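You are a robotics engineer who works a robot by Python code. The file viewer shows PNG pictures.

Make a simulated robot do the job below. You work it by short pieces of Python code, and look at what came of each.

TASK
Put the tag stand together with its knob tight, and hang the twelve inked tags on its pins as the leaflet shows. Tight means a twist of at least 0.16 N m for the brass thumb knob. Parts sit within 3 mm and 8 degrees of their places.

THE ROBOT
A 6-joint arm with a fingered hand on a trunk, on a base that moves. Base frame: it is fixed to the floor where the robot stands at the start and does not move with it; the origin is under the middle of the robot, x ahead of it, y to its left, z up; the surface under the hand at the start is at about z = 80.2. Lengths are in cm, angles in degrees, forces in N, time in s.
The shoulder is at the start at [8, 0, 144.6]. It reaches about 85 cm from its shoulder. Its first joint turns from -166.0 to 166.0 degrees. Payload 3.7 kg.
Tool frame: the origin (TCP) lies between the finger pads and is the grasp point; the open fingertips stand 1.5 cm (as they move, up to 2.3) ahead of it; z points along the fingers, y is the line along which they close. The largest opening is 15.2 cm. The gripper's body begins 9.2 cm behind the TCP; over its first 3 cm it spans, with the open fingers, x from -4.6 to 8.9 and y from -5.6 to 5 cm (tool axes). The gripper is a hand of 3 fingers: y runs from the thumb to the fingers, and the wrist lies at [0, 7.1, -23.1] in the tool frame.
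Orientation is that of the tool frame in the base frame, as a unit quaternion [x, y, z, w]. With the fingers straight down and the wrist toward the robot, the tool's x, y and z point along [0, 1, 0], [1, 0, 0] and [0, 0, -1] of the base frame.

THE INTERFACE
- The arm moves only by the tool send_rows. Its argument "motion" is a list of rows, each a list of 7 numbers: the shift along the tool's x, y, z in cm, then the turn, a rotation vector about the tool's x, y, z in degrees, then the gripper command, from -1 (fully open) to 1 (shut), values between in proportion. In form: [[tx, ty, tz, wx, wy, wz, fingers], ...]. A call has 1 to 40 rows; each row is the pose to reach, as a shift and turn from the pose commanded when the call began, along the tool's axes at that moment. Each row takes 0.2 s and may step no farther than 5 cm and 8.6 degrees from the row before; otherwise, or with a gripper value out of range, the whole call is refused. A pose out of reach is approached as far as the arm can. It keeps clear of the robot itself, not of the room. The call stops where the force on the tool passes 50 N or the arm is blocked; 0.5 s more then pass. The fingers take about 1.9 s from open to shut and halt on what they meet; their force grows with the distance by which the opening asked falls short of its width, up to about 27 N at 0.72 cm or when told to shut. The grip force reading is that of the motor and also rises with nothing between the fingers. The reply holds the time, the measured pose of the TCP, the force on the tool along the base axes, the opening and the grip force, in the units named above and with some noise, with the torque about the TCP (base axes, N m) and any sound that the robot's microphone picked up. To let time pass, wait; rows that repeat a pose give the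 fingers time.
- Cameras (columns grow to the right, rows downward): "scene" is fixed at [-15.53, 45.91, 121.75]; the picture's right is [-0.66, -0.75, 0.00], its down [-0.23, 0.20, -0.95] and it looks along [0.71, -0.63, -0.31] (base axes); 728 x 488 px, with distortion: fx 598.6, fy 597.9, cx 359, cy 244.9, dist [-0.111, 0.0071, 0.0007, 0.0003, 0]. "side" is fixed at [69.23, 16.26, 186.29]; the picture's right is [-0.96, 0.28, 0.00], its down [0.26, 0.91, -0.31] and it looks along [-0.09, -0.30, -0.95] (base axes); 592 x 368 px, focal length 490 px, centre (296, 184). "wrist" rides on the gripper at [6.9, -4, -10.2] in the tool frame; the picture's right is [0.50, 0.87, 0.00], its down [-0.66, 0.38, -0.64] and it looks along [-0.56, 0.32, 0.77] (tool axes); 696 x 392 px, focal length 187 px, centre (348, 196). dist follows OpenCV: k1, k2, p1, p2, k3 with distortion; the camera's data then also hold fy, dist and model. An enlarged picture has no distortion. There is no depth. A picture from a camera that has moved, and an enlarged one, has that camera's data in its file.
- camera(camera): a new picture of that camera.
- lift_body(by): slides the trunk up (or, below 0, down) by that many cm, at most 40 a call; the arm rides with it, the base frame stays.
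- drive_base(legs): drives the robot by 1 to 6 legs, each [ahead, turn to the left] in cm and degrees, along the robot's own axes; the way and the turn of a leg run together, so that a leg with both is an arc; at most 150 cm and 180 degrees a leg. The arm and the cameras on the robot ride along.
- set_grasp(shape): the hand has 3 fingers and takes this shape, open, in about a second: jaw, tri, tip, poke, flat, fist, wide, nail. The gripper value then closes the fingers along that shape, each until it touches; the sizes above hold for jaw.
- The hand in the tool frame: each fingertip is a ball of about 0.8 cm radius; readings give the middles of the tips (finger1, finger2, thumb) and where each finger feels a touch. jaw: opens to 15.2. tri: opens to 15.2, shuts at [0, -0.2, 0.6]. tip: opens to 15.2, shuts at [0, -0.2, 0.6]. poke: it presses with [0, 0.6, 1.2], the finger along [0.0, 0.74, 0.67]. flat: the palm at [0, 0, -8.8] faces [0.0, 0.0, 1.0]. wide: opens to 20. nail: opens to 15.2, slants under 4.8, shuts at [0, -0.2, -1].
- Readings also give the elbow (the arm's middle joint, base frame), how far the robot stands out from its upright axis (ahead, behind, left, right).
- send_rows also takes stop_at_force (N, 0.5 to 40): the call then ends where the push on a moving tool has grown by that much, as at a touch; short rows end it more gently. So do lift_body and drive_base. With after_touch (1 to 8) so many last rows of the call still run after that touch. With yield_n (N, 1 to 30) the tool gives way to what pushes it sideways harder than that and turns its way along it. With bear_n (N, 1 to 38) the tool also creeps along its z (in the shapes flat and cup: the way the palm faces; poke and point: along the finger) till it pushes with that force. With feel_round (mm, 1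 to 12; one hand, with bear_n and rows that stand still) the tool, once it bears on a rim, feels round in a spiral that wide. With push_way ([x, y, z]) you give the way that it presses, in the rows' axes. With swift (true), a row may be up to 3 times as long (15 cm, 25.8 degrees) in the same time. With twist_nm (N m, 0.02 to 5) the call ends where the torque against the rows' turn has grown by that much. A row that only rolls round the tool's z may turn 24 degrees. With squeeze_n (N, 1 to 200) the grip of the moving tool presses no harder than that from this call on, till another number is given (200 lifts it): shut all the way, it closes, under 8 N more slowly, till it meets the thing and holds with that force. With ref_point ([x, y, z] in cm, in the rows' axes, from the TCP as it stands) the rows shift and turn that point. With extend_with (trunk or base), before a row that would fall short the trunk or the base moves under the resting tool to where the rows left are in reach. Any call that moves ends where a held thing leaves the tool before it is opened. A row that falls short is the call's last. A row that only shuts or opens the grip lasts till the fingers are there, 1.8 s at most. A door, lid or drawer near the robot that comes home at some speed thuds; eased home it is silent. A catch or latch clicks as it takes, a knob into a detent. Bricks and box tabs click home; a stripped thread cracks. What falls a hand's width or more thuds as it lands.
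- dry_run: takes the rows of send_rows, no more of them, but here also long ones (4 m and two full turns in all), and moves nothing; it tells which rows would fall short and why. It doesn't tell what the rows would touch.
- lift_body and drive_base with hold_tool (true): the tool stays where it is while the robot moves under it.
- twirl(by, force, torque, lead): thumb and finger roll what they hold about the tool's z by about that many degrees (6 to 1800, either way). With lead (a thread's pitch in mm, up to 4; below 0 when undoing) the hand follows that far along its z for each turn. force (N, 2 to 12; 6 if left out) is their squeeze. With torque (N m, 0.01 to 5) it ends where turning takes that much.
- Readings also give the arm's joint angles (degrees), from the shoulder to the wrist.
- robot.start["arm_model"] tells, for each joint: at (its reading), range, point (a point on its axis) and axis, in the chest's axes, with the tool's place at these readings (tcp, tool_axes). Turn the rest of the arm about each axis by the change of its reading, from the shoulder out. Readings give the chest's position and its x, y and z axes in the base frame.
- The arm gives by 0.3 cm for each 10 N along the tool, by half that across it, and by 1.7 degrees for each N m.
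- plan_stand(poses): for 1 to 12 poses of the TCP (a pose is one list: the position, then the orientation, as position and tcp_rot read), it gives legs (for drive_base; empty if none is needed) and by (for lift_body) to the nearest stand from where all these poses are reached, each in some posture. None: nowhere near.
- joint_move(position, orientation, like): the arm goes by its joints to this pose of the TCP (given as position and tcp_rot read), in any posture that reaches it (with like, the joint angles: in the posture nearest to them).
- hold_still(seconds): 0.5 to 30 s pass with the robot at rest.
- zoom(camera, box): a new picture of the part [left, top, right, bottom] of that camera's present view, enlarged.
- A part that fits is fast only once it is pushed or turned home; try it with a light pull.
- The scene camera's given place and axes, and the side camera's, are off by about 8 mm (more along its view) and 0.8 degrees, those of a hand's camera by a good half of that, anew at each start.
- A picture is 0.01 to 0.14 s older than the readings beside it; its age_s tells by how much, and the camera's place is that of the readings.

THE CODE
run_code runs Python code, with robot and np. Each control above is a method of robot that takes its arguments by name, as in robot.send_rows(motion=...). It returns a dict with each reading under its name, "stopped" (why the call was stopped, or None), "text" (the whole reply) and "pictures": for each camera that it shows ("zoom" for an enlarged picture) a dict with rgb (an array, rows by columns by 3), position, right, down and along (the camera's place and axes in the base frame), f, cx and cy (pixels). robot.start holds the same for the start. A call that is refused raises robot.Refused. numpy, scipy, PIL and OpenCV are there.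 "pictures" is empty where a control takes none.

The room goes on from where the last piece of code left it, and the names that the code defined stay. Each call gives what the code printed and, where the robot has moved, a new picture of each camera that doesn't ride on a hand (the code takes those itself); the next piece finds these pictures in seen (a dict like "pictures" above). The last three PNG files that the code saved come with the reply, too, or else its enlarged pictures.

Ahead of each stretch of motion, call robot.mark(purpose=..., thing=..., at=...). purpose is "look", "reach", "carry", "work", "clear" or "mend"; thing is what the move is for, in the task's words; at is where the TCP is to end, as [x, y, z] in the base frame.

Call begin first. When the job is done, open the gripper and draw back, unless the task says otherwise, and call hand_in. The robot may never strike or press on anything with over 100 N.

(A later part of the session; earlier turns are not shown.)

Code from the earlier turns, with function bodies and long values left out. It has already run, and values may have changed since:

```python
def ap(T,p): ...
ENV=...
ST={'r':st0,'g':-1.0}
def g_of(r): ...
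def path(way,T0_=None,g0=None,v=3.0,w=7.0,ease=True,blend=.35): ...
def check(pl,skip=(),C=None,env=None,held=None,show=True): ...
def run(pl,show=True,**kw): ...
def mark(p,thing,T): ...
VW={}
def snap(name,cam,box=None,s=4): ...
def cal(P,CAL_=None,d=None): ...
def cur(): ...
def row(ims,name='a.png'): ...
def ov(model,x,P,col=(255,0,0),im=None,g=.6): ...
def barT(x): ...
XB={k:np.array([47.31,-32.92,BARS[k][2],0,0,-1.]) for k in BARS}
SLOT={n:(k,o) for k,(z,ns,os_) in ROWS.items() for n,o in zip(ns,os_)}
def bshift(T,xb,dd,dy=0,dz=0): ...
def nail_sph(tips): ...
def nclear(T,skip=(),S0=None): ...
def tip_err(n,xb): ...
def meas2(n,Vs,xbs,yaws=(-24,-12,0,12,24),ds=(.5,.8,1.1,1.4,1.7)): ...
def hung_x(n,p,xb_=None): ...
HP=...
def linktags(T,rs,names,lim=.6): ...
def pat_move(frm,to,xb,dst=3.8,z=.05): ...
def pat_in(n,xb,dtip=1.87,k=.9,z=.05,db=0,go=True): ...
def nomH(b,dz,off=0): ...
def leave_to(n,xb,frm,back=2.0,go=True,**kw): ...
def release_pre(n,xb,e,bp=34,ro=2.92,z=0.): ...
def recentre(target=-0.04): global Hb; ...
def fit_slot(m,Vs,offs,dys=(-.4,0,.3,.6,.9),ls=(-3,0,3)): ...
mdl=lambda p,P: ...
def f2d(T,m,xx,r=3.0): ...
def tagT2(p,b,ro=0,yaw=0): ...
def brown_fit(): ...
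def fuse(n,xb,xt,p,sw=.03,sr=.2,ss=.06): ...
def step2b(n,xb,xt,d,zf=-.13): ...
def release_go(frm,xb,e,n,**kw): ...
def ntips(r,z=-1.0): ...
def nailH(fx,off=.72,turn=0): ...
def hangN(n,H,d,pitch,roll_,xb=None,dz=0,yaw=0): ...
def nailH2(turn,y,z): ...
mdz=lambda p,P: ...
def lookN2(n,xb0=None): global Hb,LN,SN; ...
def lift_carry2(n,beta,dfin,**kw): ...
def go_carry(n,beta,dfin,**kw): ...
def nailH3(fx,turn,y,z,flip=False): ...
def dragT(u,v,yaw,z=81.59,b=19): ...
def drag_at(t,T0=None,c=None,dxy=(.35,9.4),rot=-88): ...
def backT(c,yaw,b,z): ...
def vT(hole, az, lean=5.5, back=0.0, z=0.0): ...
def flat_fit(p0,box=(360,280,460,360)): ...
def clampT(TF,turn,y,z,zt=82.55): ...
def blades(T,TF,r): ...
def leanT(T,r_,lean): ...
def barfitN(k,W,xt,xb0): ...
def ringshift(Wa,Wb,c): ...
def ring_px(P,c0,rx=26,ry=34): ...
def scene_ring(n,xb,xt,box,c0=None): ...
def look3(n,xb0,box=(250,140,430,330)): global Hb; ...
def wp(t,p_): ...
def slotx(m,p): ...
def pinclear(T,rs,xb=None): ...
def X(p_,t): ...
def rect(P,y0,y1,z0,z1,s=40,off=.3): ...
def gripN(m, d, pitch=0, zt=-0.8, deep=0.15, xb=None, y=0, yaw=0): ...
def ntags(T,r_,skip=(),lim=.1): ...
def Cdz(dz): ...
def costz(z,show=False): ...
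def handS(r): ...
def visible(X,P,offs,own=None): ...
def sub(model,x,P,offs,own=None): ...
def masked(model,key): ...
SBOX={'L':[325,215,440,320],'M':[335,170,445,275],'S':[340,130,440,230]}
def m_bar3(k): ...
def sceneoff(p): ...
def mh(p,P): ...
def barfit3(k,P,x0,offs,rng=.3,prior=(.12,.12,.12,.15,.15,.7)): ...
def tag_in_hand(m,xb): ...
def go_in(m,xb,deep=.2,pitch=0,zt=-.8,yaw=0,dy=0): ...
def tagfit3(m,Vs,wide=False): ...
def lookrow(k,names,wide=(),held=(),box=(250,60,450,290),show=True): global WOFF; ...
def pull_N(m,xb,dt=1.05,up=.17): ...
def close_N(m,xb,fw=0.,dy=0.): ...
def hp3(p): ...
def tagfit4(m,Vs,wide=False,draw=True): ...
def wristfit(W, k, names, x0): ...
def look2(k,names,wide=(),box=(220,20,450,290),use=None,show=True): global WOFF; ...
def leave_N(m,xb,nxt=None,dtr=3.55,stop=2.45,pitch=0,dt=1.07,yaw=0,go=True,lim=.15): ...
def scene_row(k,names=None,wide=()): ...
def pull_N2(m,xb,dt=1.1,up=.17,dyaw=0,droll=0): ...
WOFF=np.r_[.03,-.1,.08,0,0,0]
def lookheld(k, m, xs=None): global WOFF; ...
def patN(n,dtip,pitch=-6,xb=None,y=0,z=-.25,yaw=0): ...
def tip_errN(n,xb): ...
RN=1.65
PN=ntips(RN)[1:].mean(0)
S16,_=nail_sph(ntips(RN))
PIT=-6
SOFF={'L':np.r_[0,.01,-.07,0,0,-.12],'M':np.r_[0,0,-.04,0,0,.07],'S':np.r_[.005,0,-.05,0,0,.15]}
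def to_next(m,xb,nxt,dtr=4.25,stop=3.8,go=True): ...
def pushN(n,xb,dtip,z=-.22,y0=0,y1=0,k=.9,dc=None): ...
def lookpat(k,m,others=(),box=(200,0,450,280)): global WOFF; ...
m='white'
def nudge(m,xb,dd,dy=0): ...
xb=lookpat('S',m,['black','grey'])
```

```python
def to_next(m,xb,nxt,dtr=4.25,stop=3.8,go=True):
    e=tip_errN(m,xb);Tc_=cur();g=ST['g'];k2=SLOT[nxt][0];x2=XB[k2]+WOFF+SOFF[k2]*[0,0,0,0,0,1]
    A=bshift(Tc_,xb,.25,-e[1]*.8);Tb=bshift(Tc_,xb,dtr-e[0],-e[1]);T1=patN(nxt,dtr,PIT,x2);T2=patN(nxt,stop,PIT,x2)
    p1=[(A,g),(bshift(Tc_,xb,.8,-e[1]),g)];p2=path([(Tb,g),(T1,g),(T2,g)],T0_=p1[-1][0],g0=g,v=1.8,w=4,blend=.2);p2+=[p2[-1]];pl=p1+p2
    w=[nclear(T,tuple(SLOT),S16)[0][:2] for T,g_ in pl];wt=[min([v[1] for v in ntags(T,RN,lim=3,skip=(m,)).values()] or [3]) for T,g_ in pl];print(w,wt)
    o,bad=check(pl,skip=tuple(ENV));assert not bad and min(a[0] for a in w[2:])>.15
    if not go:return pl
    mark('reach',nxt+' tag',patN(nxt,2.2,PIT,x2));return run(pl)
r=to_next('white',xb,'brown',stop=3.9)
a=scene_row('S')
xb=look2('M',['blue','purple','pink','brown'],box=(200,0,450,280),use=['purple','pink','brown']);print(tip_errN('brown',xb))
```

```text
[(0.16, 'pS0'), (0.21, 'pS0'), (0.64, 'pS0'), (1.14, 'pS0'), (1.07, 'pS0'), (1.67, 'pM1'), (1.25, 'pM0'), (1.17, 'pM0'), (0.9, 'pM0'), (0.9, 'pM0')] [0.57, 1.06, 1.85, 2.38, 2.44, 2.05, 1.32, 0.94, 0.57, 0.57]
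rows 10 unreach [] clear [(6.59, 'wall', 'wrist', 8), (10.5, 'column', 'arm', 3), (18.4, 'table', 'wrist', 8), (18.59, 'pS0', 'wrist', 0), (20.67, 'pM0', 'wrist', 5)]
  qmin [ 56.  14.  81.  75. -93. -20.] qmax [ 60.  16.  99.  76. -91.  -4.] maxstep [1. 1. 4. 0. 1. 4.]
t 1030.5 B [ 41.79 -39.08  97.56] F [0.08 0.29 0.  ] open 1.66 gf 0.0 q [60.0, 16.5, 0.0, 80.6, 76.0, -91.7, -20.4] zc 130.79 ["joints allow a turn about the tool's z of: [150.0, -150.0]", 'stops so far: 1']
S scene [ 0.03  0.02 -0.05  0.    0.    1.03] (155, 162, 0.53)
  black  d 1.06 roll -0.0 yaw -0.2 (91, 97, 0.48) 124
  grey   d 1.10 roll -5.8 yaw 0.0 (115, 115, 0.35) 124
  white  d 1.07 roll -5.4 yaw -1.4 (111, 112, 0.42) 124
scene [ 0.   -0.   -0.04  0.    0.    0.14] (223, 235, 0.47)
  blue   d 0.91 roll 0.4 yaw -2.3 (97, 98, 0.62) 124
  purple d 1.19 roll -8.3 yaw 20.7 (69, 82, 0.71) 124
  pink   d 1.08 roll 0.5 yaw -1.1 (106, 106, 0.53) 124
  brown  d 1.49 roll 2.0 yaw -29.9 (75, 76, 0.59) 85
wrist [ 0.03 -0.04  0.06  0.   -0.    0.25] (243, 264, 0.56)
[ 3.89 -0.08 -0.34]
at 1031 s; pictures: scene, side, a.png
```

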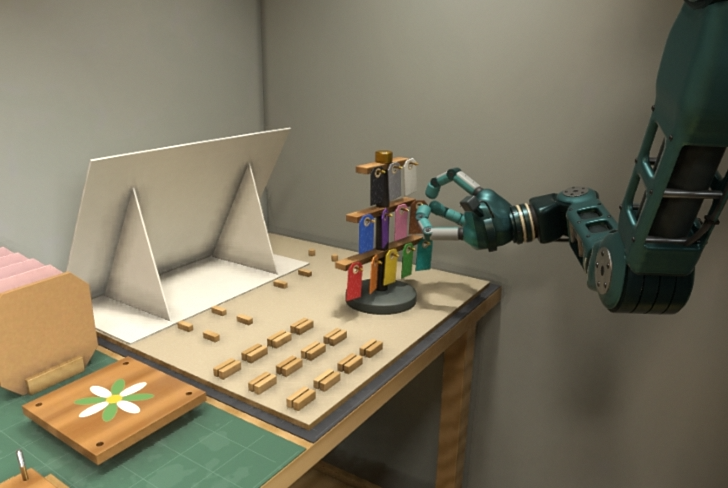

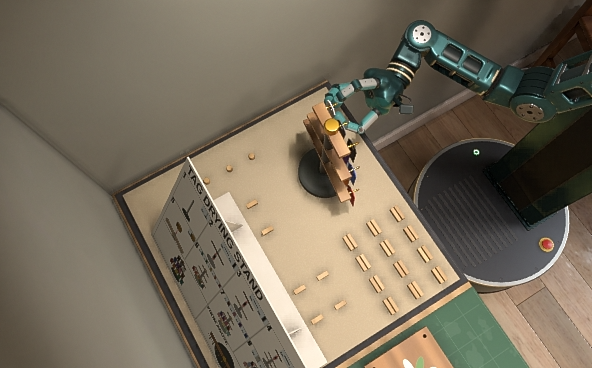

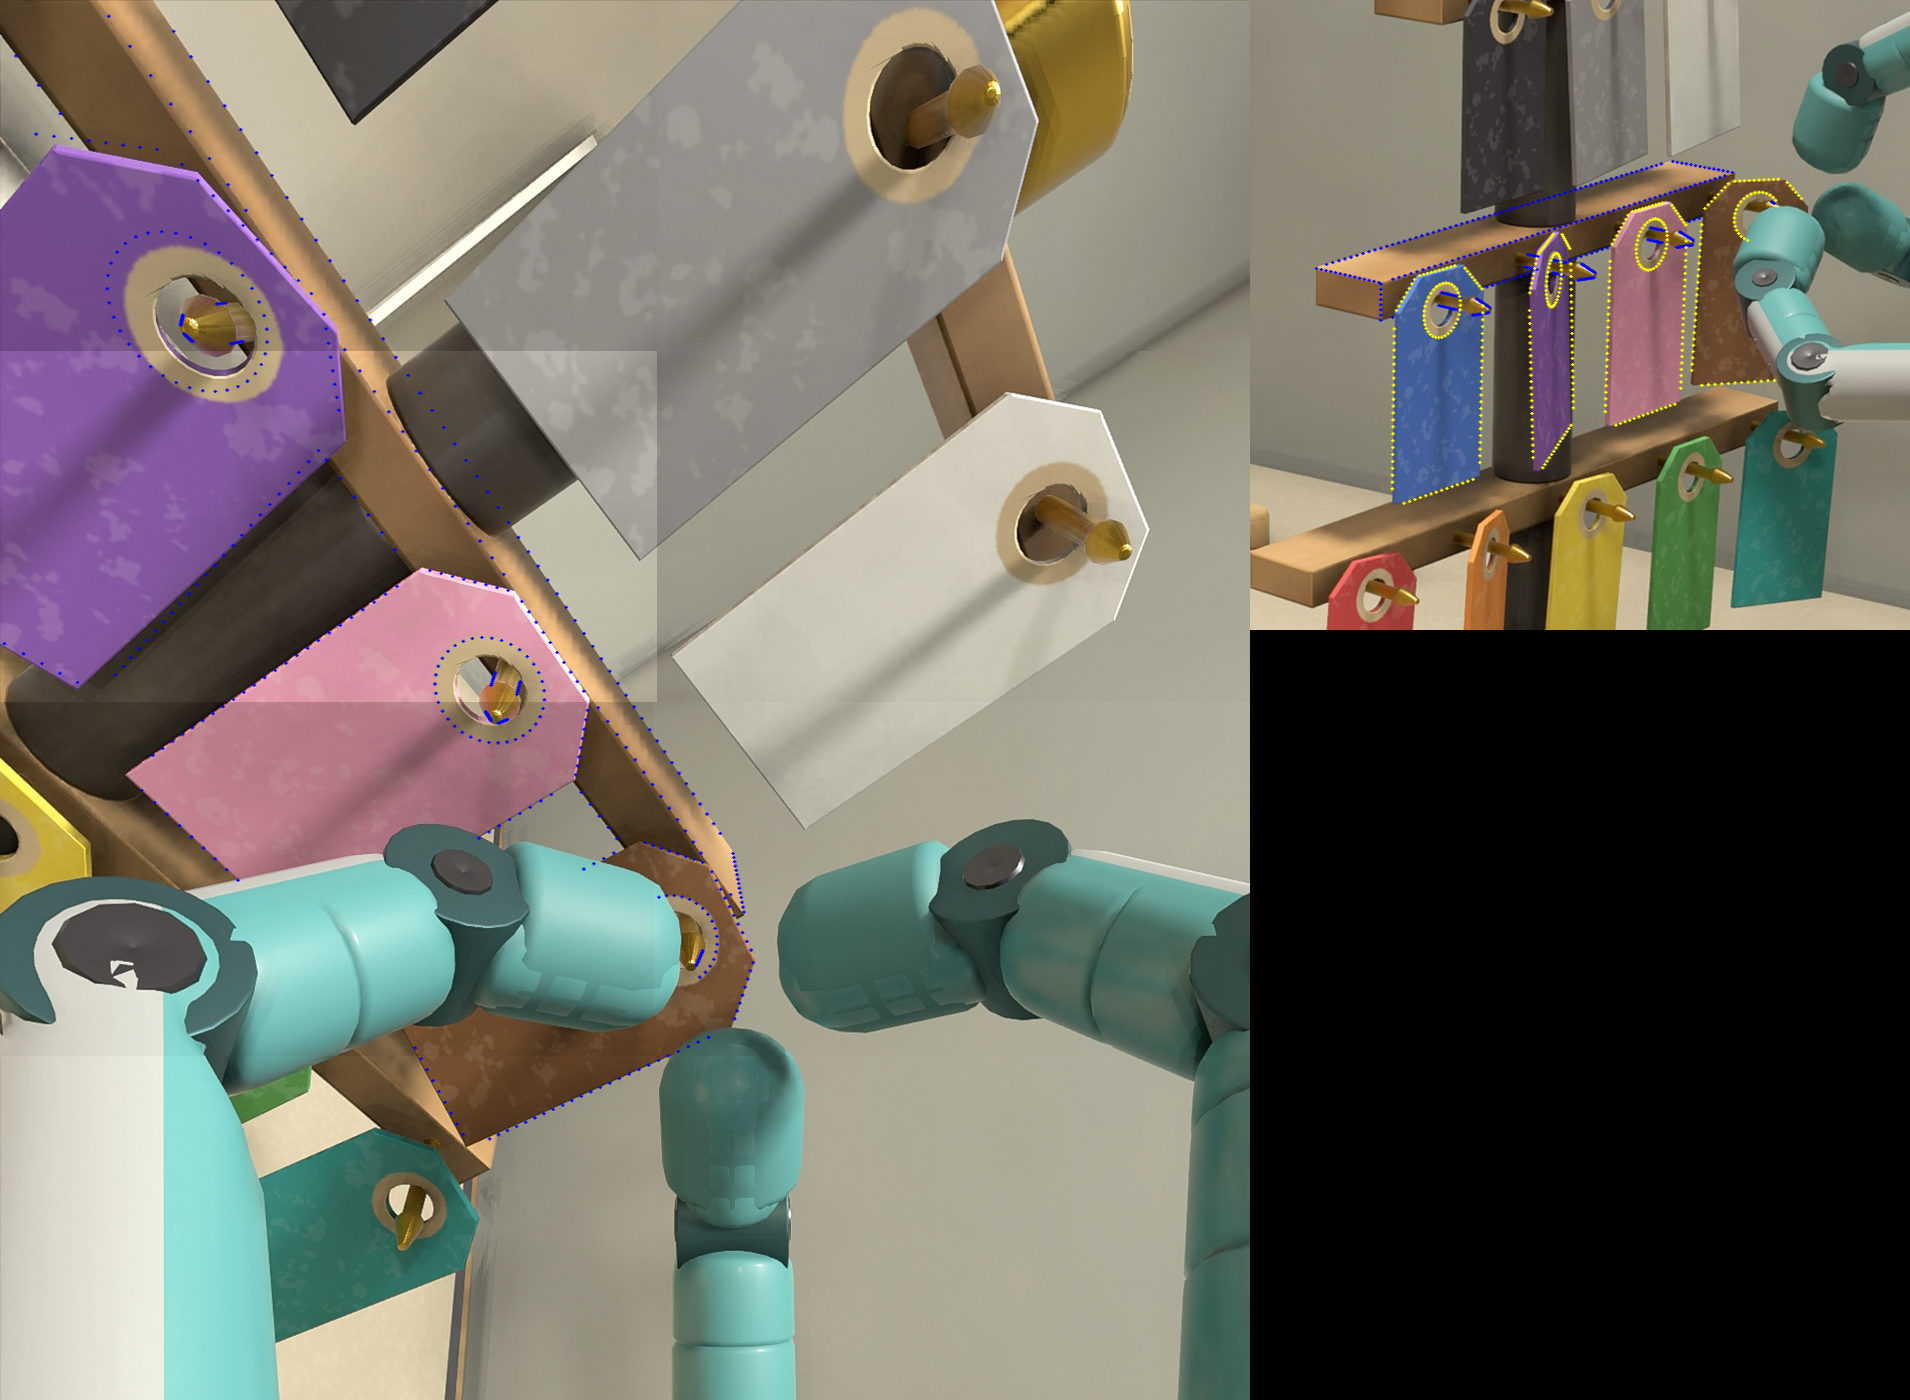

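```python
XB['S'][5]=-5.4;SOFF['S'][5]=0
m='brown';r=pushN(m,xb,2.22,y0=.02,y1=.02);HP[m]=hp3([1.1,1,0])
xb=lookpat('M',m,['pink'])
```

```text
t 1032.7 B [ 43.53 -39.03  97.7 ] F [-0.08 -0.29 -1.3 ] open 1.66 gf 0.0 q [57.9, 18.2, 0.0, 78.6, 75.7, -89.6, -20.2] zc 130.79 ["joints allow a turn about the tool's z of: [150.0, -140.0]", 'stops so far: 1']
None None [[1.4, 0.84, -1.08], [-1.53, 0.79, -1.08], [0.05, -1.71, -0.95]]
wrist [-0.05 -0.03  0.12 -0.02  0.01  0.36] (208, 222, 0.52)
  brown  d 1.00 y -0.22 z -0.30 roll 5.8 tilt 0.3 yaw 0.9 (88, 90, 0.39) 98
  brown  d 1.03 roll 5.6 yaw 1.2 (36, 37, 0.38) 37
  brown  d 1.04 roll 5.7 yaw 1.0 (79, 83, 0.39) 99
tips [ 2.15  0.07 -0.15]
at 1033 s; pictures: scene, side, a.png
```

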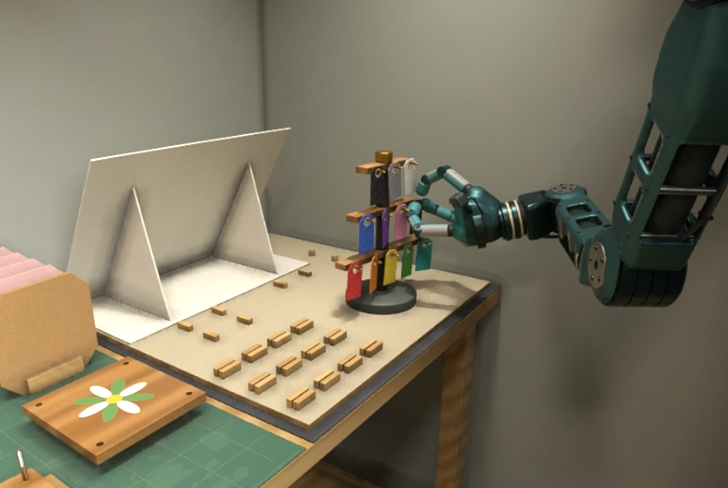

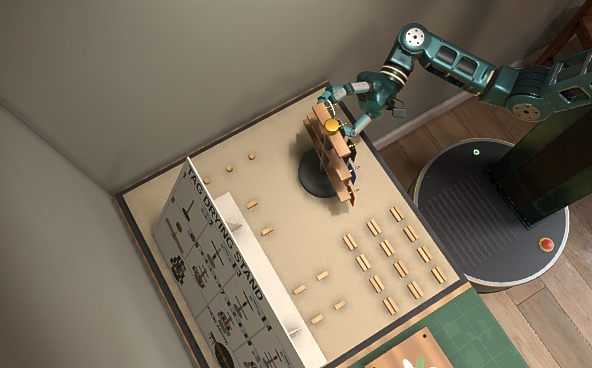

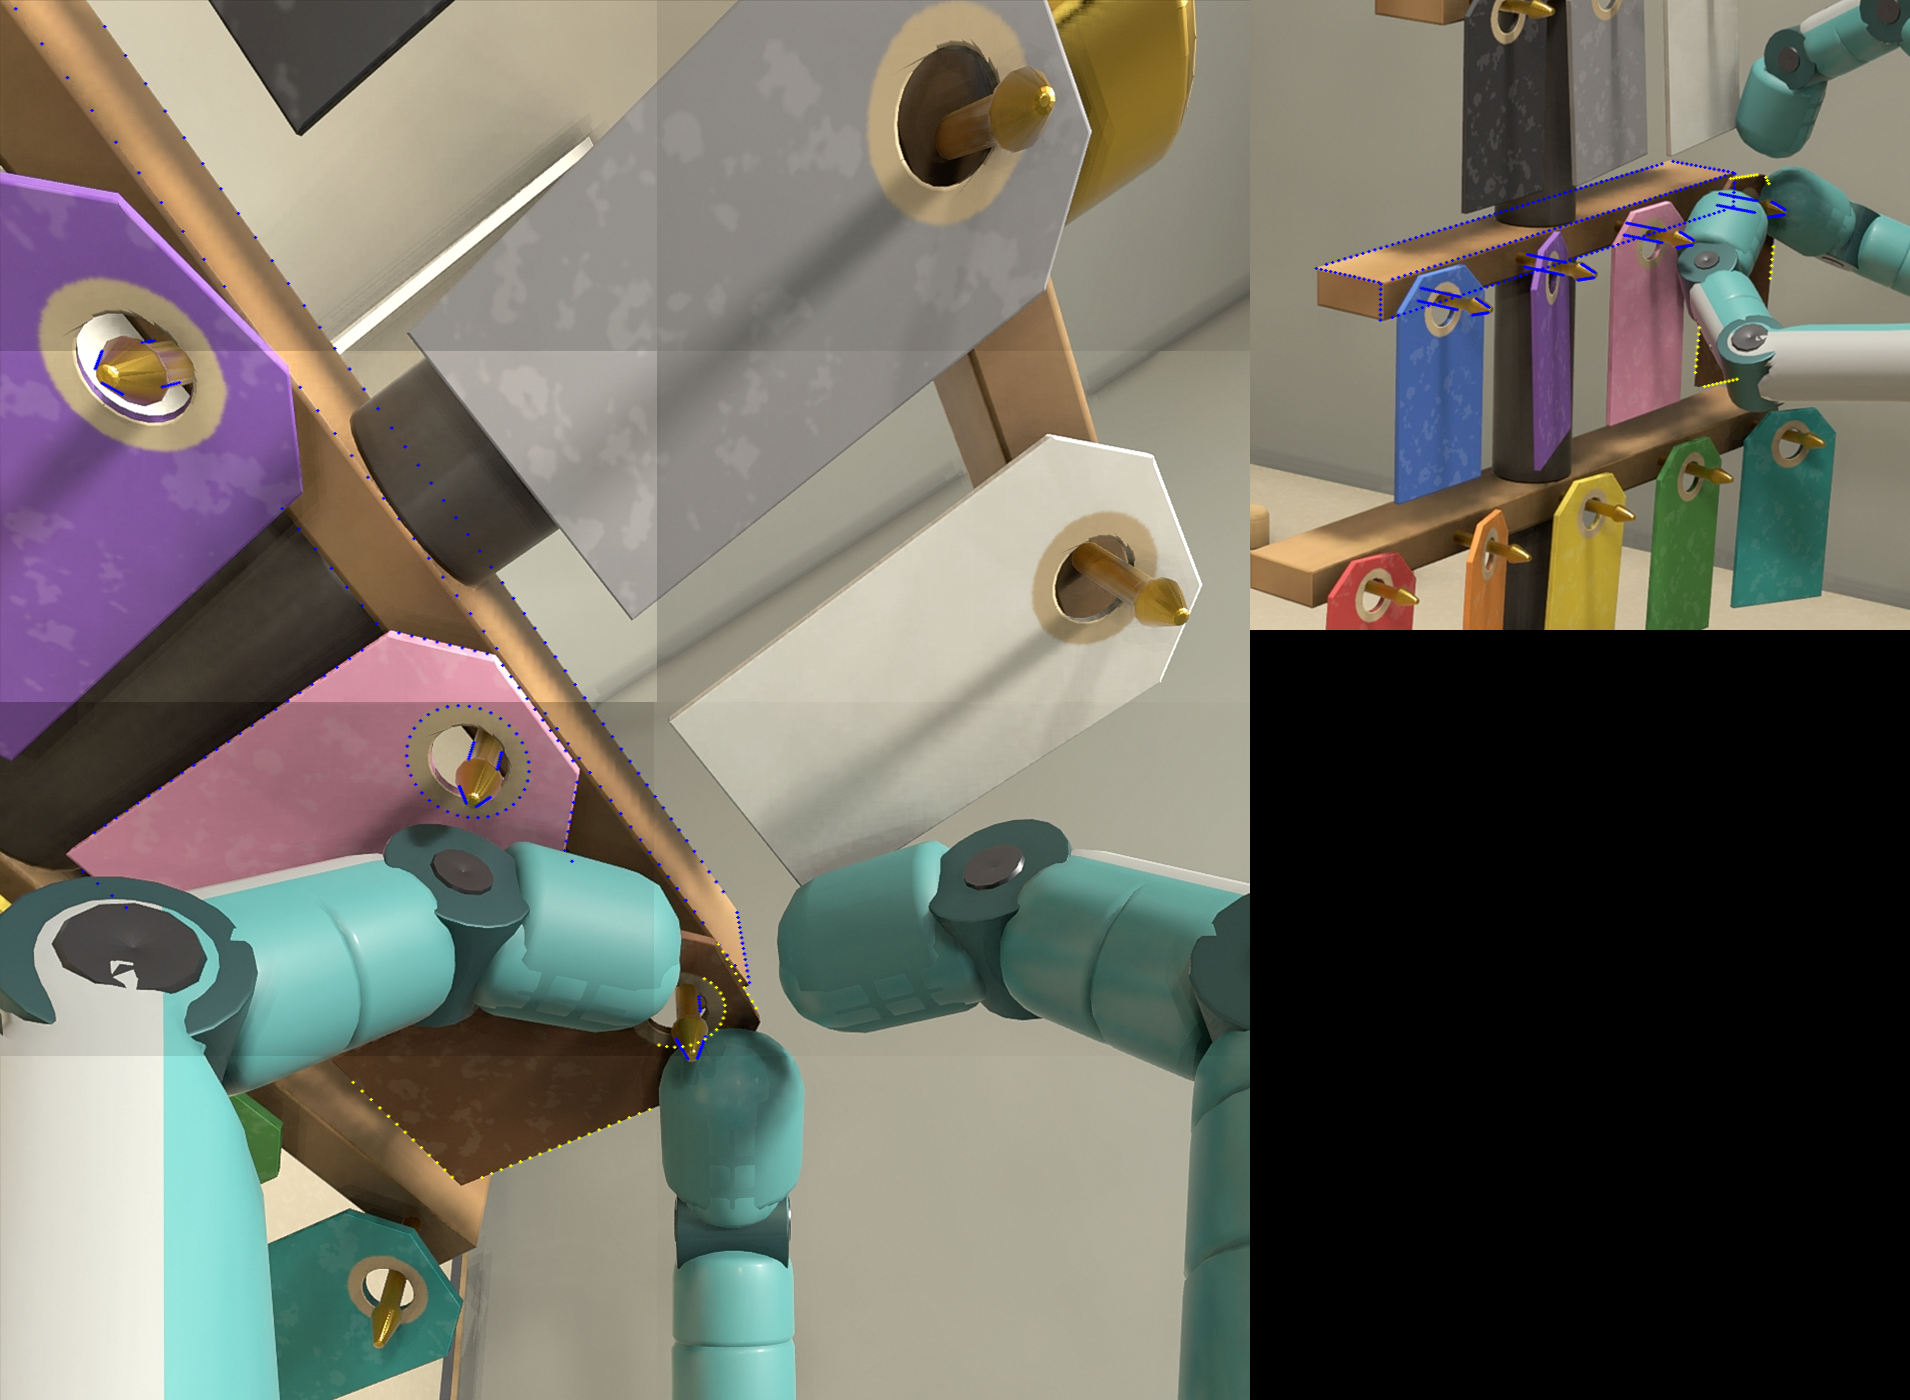

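```python
pl=to_next('brown',xb,'purple',stop=3.8,go=False)
RN0=RN;PN0=PN.copy();RN=1.83;PN=ntips(RN)[1:].mean(0);S16,_=nail_sph(ntips(RN));S16[:30,3]=.9
pl=[(T,g if i<3 else g_of(RN)) for i,(T,g) in enumerate(pl)]
mark('reach','purple tag',patN('purple',2.2,PIT,xb));r=run(pl);print(r['fingertips'])
xb=look2('M',['blue','purple','pink','brown'],box=(200,0,450,280),use=['blue','pink','brown']);print(tip_errN('purple',xb))
HP['purple']=hp3([1.15,-3,22]);tagfit4('purple',[VW['w_last'],VW['Cs']],True,draw=False)
```

```text
[(0.26, 'pM0'), (0.32, 'pM0'), (0.78, 'pM0'), (0.82, 'pM0'), (0.84, 'pM1'), (1.15, 'pM1'), (0.84, 'pM1'), (0.86, 'pM2'), (1.15, 'pM2'), (0.85, 'pM2'), (0.85, 'pM2')] [0.53, 1.07, 1.86, 2.12, 2.14, 2.11, 2.09, 1.68, 1.44, 0.98, 0.98]
rows 11 unreach [] clear [(6.33, 'wall', 'wrist', 0), (9.9, 'column', 'arm', 8), (17.67, 'table', 'wrist', 0)]
  qmin [ 51.   4.  79.  74. -92. -20.] qmax [ 60.  18.  98.  76. -84. -14.] maxstep [2. 2. 3. 0. 2. 1.]
t 1035.4 B [ 42.71 -30.1   97.55] F [ 0.23 -0.68 -0.4 ] open 2.02 gf 0.1 q [50.8, 4.5, 0.0, 96.7, 74.7, -83.6, -14.5] zc 130.79 ["joints allow a turn about the tool's z of: [130.0, -130.0]", 'stops so far: 1']
[[1.63, 0.94, -1.0], [-1.58, 0.9, -0.91], [0.0, -1.82, -1.04]]
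scene [ 0.   -0.   -0.04  0.    0.    0.52] (169, 173, 0.53)
  blue   d 0.90 roll 0.3 yaw -2.3 (91, 95, 0.56) 124
  purple d 1.15 roll -9.9 yaw 21.1 (40, 46, 0.51) 73
  pink   d 1.09 roll -0.3 yaw -0.9 (28, 28, 0.43) 34
  brown  d 1.07 roll 5.5 yaw 0.6 (72, 74, 0.3) 82
wrist [ 0.05 -0.06  0.26 -0.01 -0.25  0.45] (382, 408, 0.6)
[ 3.86  0.08 -0.43]
  purple d 1.10 roll -5.7 yaw 21.5 (83, 92, 0.57) 155
at 1035 s; pictures: scene, side, a.png
```

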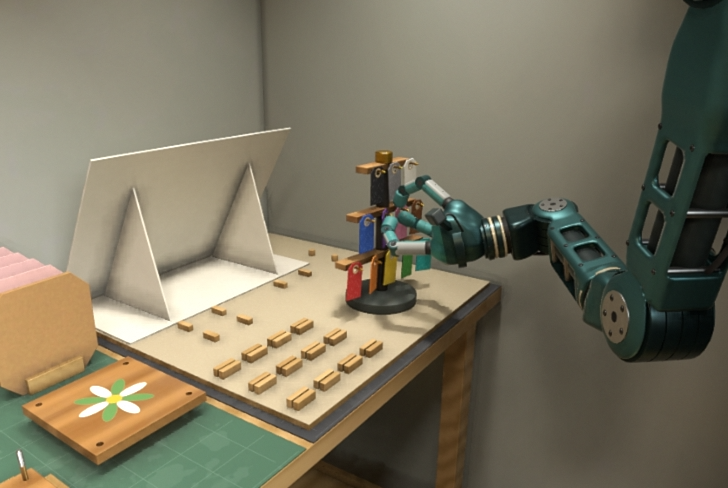

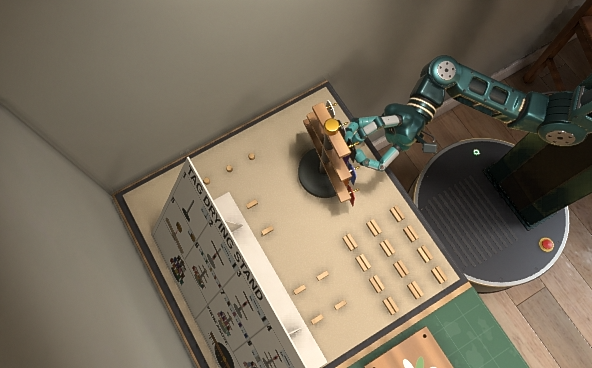

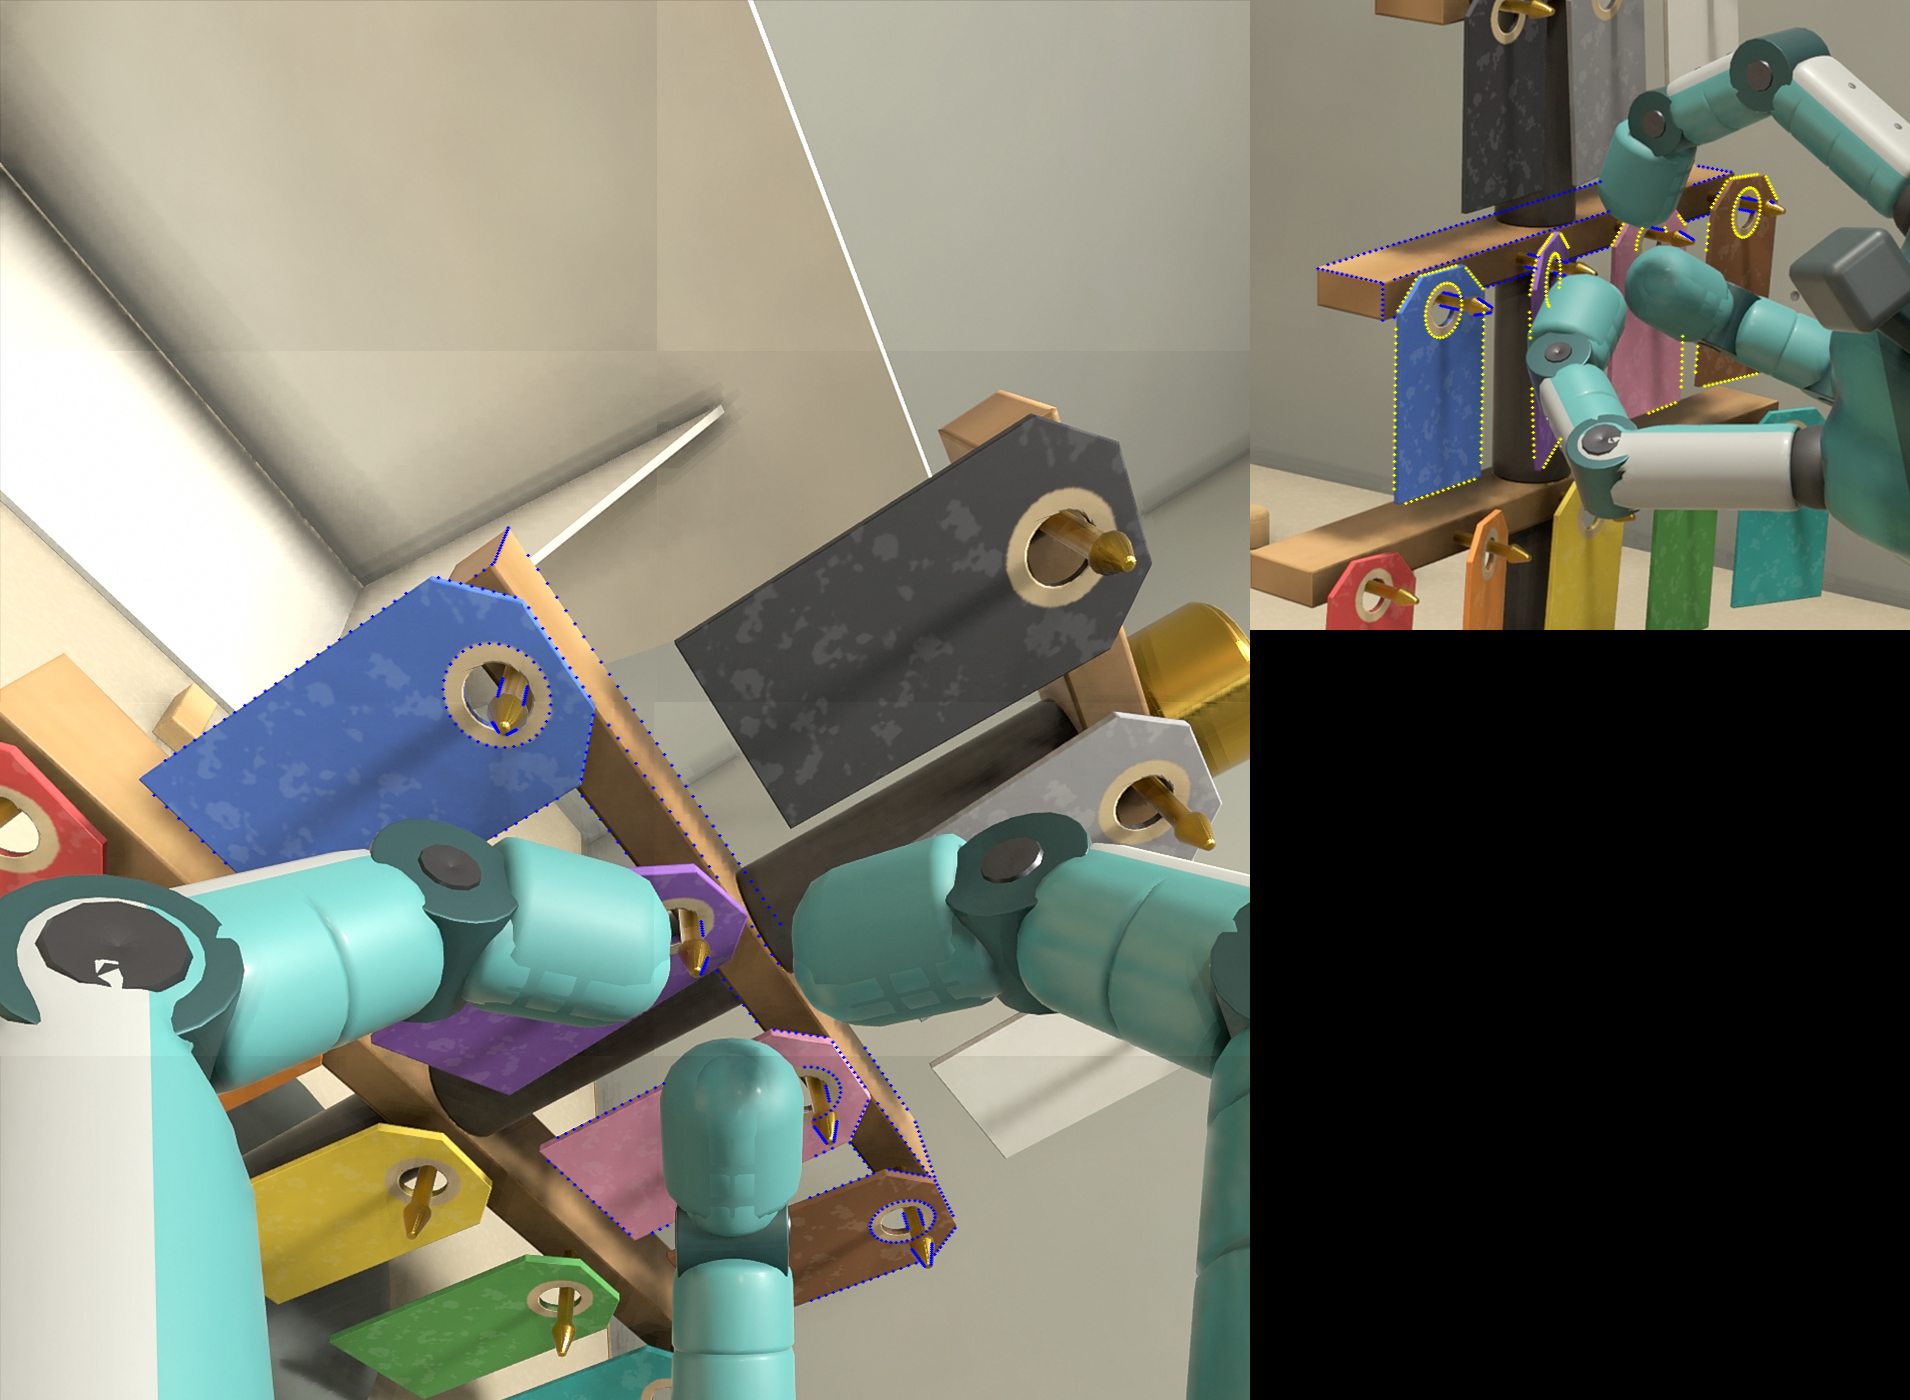

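```python
xb[5]=xb[5];XB['M'][5]=-5.58;SOFF['M'][5]=0
m='purple';r=pushN(m,xb,2.18,y0=.0,y1=.0);HP[m]=hp3([1.03,-4,2])
xb=lookpat('M',m,['blue','brown'])
```

```text
t 1037.4 B [ 44.43 -30.42  97.85] F [0.53 0.06 0.5 ] open 2.02 gf 0.0 q [48.8, 6.7, 0.0, 94.5, 74.2, -81.7, -14.0] zc 130.79 ["joints allow a turn about the tool's z of: [130.0, -140.0]", 'stops so far: 1']
None None [[1.63, 0.94, -1.0], [-1.58, 0.9, -0.91], [0.0, -1.82, -1.04]]
wrist [ 0.12 -0.05  0.15 -0.01 -0.19 -0.18] (321, 351, 0.52)
  purple d 0.96 y 0.18 z -0.30 roll -6.0 tilt 0.4 yaw 0.1 (86, 86, 0.45) 96
  purple d 1.00 roll -5.6 yaw 0.6 (28, 29, 0.29) 29
  purple d 1.01 roll -6.2 yaw 0.1 (79, 80, 0.45) 93
tips [ 2.12  0.01 -0.14]
at 1038 s; pictures: scene, side, a.png
```

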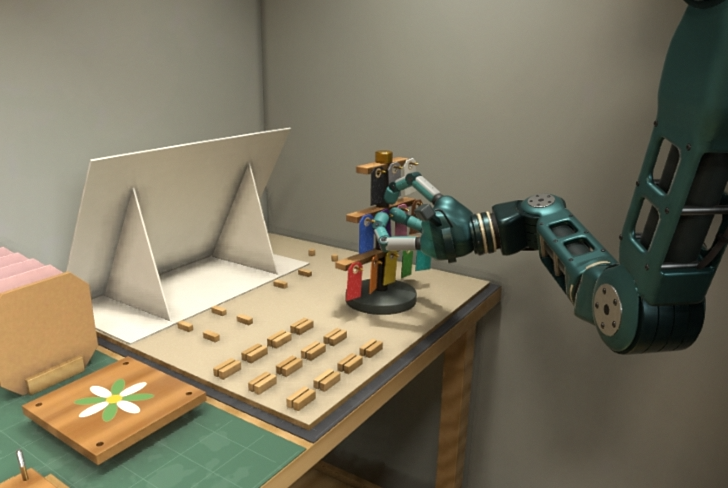

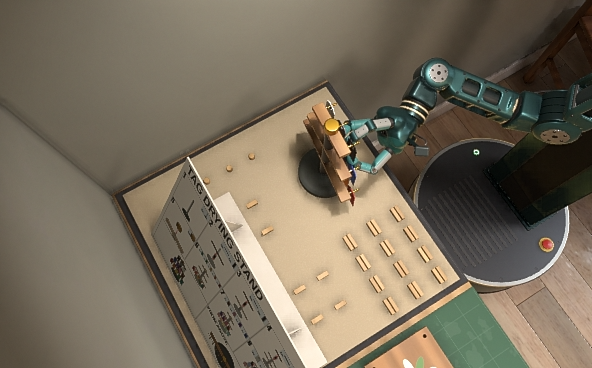

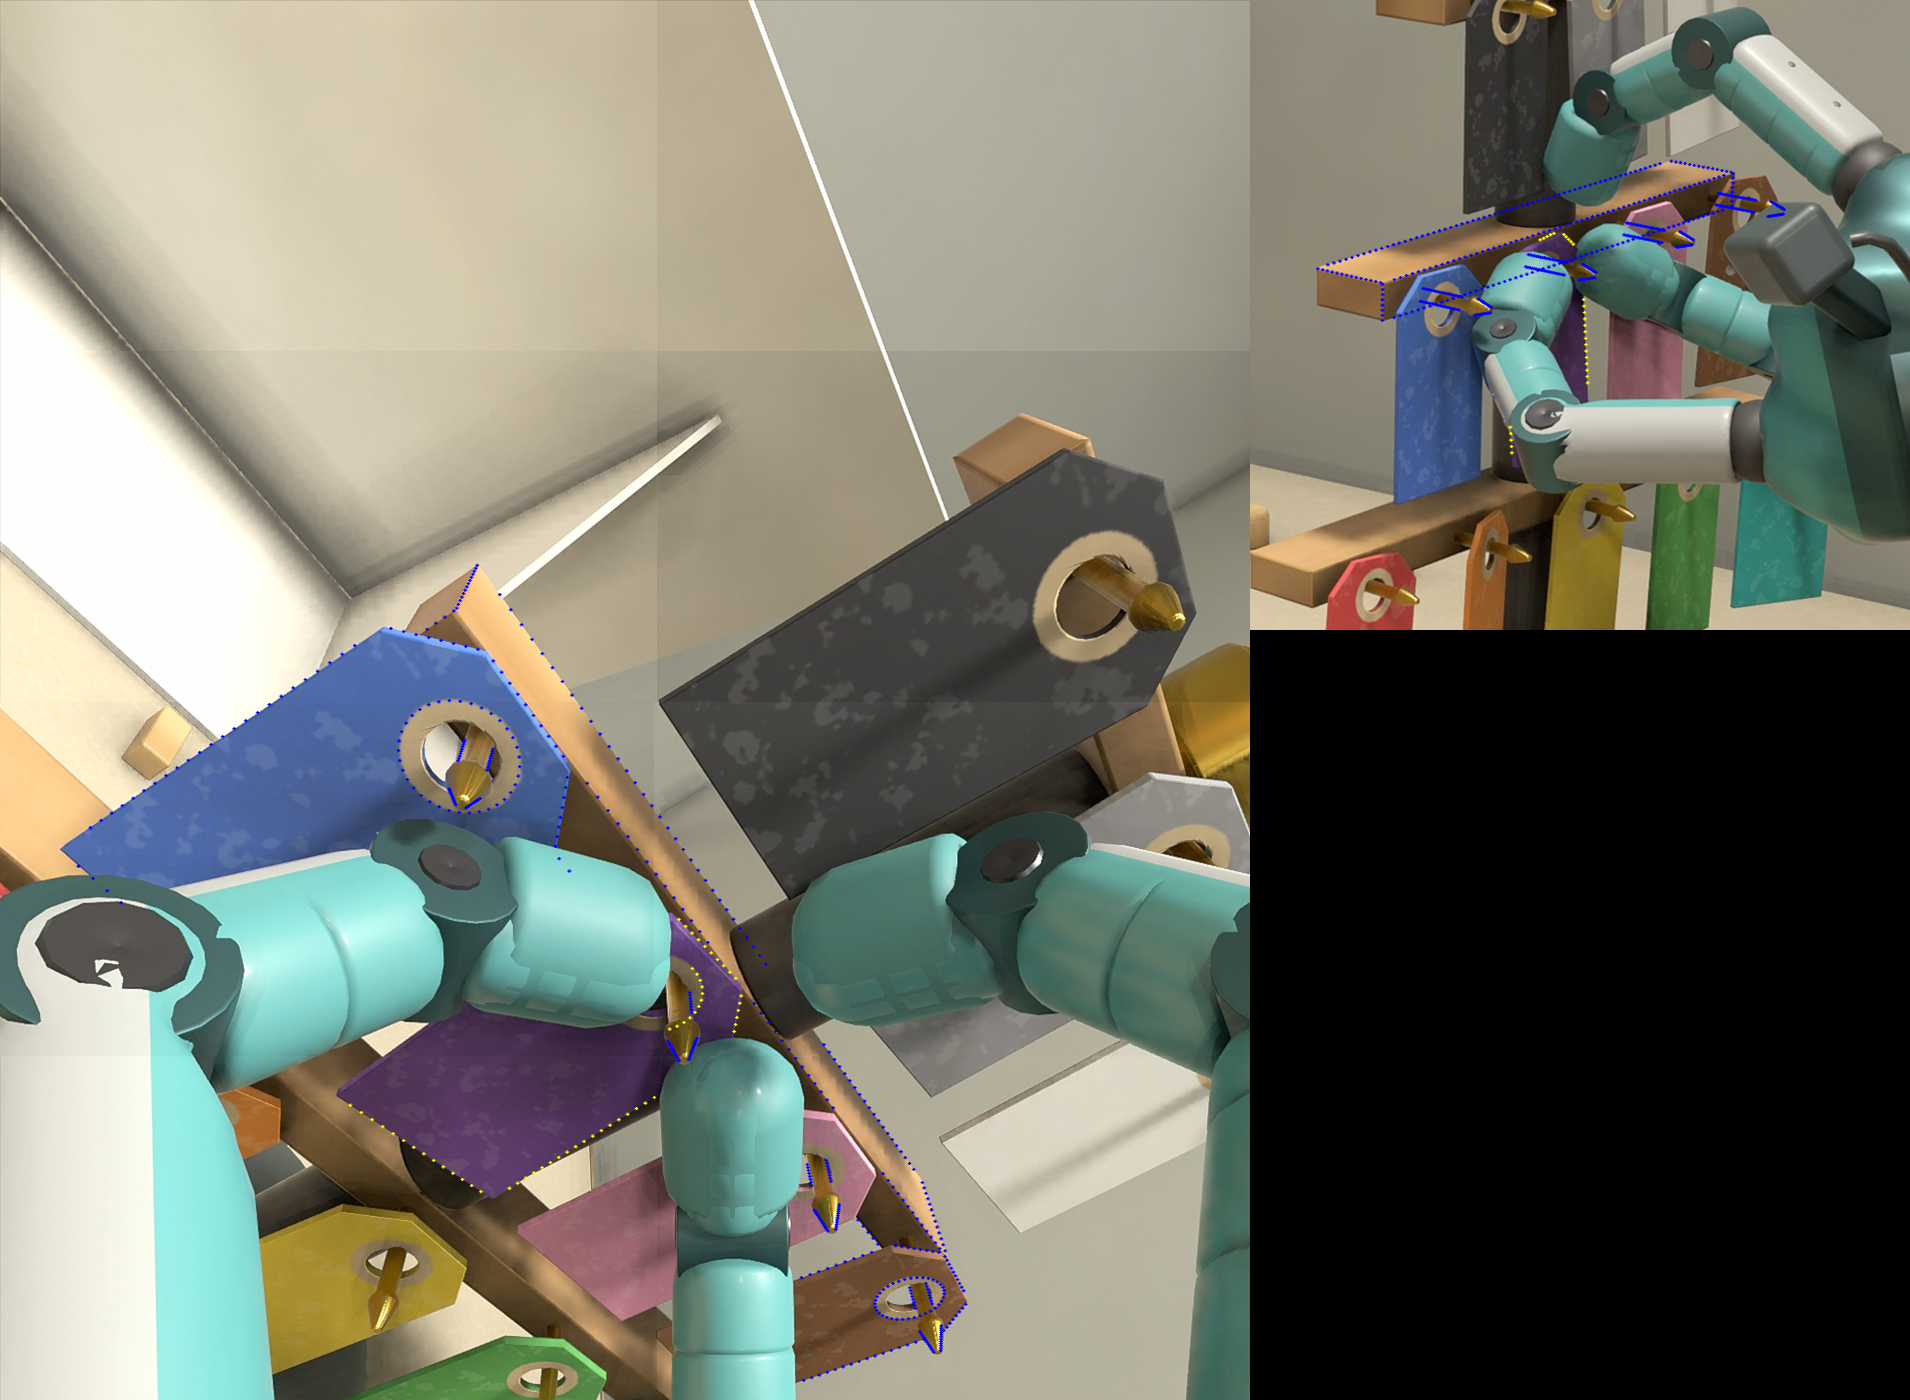

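```python
HP['orange']=hp3([1.09,4.5,23.6])
r=to_next('purple',xb,'orange',stop=3.8)
a=scene_row('S');b=scene_row('M')
xb=look2('L',['red','orange','yellow','green','teal'],box=(200,0,450,280),use=['red','yellow','green','teal']);print(tip_errN('orange',xb))
HP['orange']=hp3([1.09,4.5,23.6]);tagfit4('orange',[VW['w_last'],VW['Cs']],draw=False)
```

```text
[(0.25, 'pM1'), (0.41, 'pM1'), (0.82, 'pM2'), (1.21, 'pM2'), (1.03, 'pM2'), (1.54, 'pL2'), (1.1, 'pL2'), (1.14, 'pL3'), (0.85, 'pL3'), (0.85, 'pL3')] [0.36, 0.9, 1.74, 2.17, 2.01, 1.93, 1.69, 1.42, 0.97, 0.97]
rows 10 unreach [] clear [(9.7, 'column', 'arm', 5), (12.28, 'table', 'wrist', 8), (15.11, 'wall', 'wrist', 0)]
  qmin [ 46.   1.  85.  74. -84. -27.] qmax [ 51.   6.  97.  77. -73. -14.] maxstep [1. 1. 3. 1. 2. 3.]
t 1039.9 B [ 43.24 -27.96  90.59] F [ 0.61 -0.06 -0.8 ] open 2.02 gf 0.0 q [46.3, 1.3, 0.0, 85.7, 76.3, -73.3, -26.5] zc 130.79 ["joints allow a turn about the tool's z of: [120.0, -110.0]", 'stops so far: 1']
S scene [ 0.02  0.01 -0.05  0.    0.    0.69] (160, 163, 0.47)
  black  d 1.05 roll -0.1 yaw -0.4 (96, 101, 0.58) 124
  grey   d 1.09 roll -5.5 yaw -0.0 (113, 113, 0.33) 124
  white  d 1.07 roll -5.0 yaw -1.7 (119, 120, 0.45) 124
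M scene [-0.01 -0.01 -0.04  0.    0.   -0.2 ] (251, 264, 0.46)
  blue   d 0.91 roll 0.3 yaw -2.2 (92, 94, 0.55) 124
  purple d 1.00 roll -6.3 yaw 0.4 (89, 89, 0.33) 105
  pink   d 1.07 roll 0.9 yaw -1.1 (75, 75, 0.47) 89
  brown  d 1.05 roll 5.5 yaw 0.8 (90, 90, 0.29) 99
scene [ 0.01  0.01 -0.08  0.    0.   -0.05] (193, 200, 0.54)
  red    d 0.82 roll 5.7 yaw 0.3 (111, 112, 0.58) 124
  orange d 1.01 roll 7.8 yaw 22.7 (42, 45, 0.57) 65
  yellow d 0.85 roll 5.7 yaw 3.9 (38, 38, 0.5) 41
  green  d 0.91 roll 4.6 yaw 5.3 (75, 75, 0.45) 82
  teal   d 1.24 roll 2.3 yaw -17.9 (16, 17, 0.39) 15
wrist [ 0.11  0.01  0.04  0.05 -0.08  0.01] (544, 559, 0.52)
[ 3.78  0.05 -0.14]
  orange d 1.04 roll 4.3 yaw 22.8 (63, 65, 0.46) 117
at 1040 s; pictures: scene, side, a.png
```

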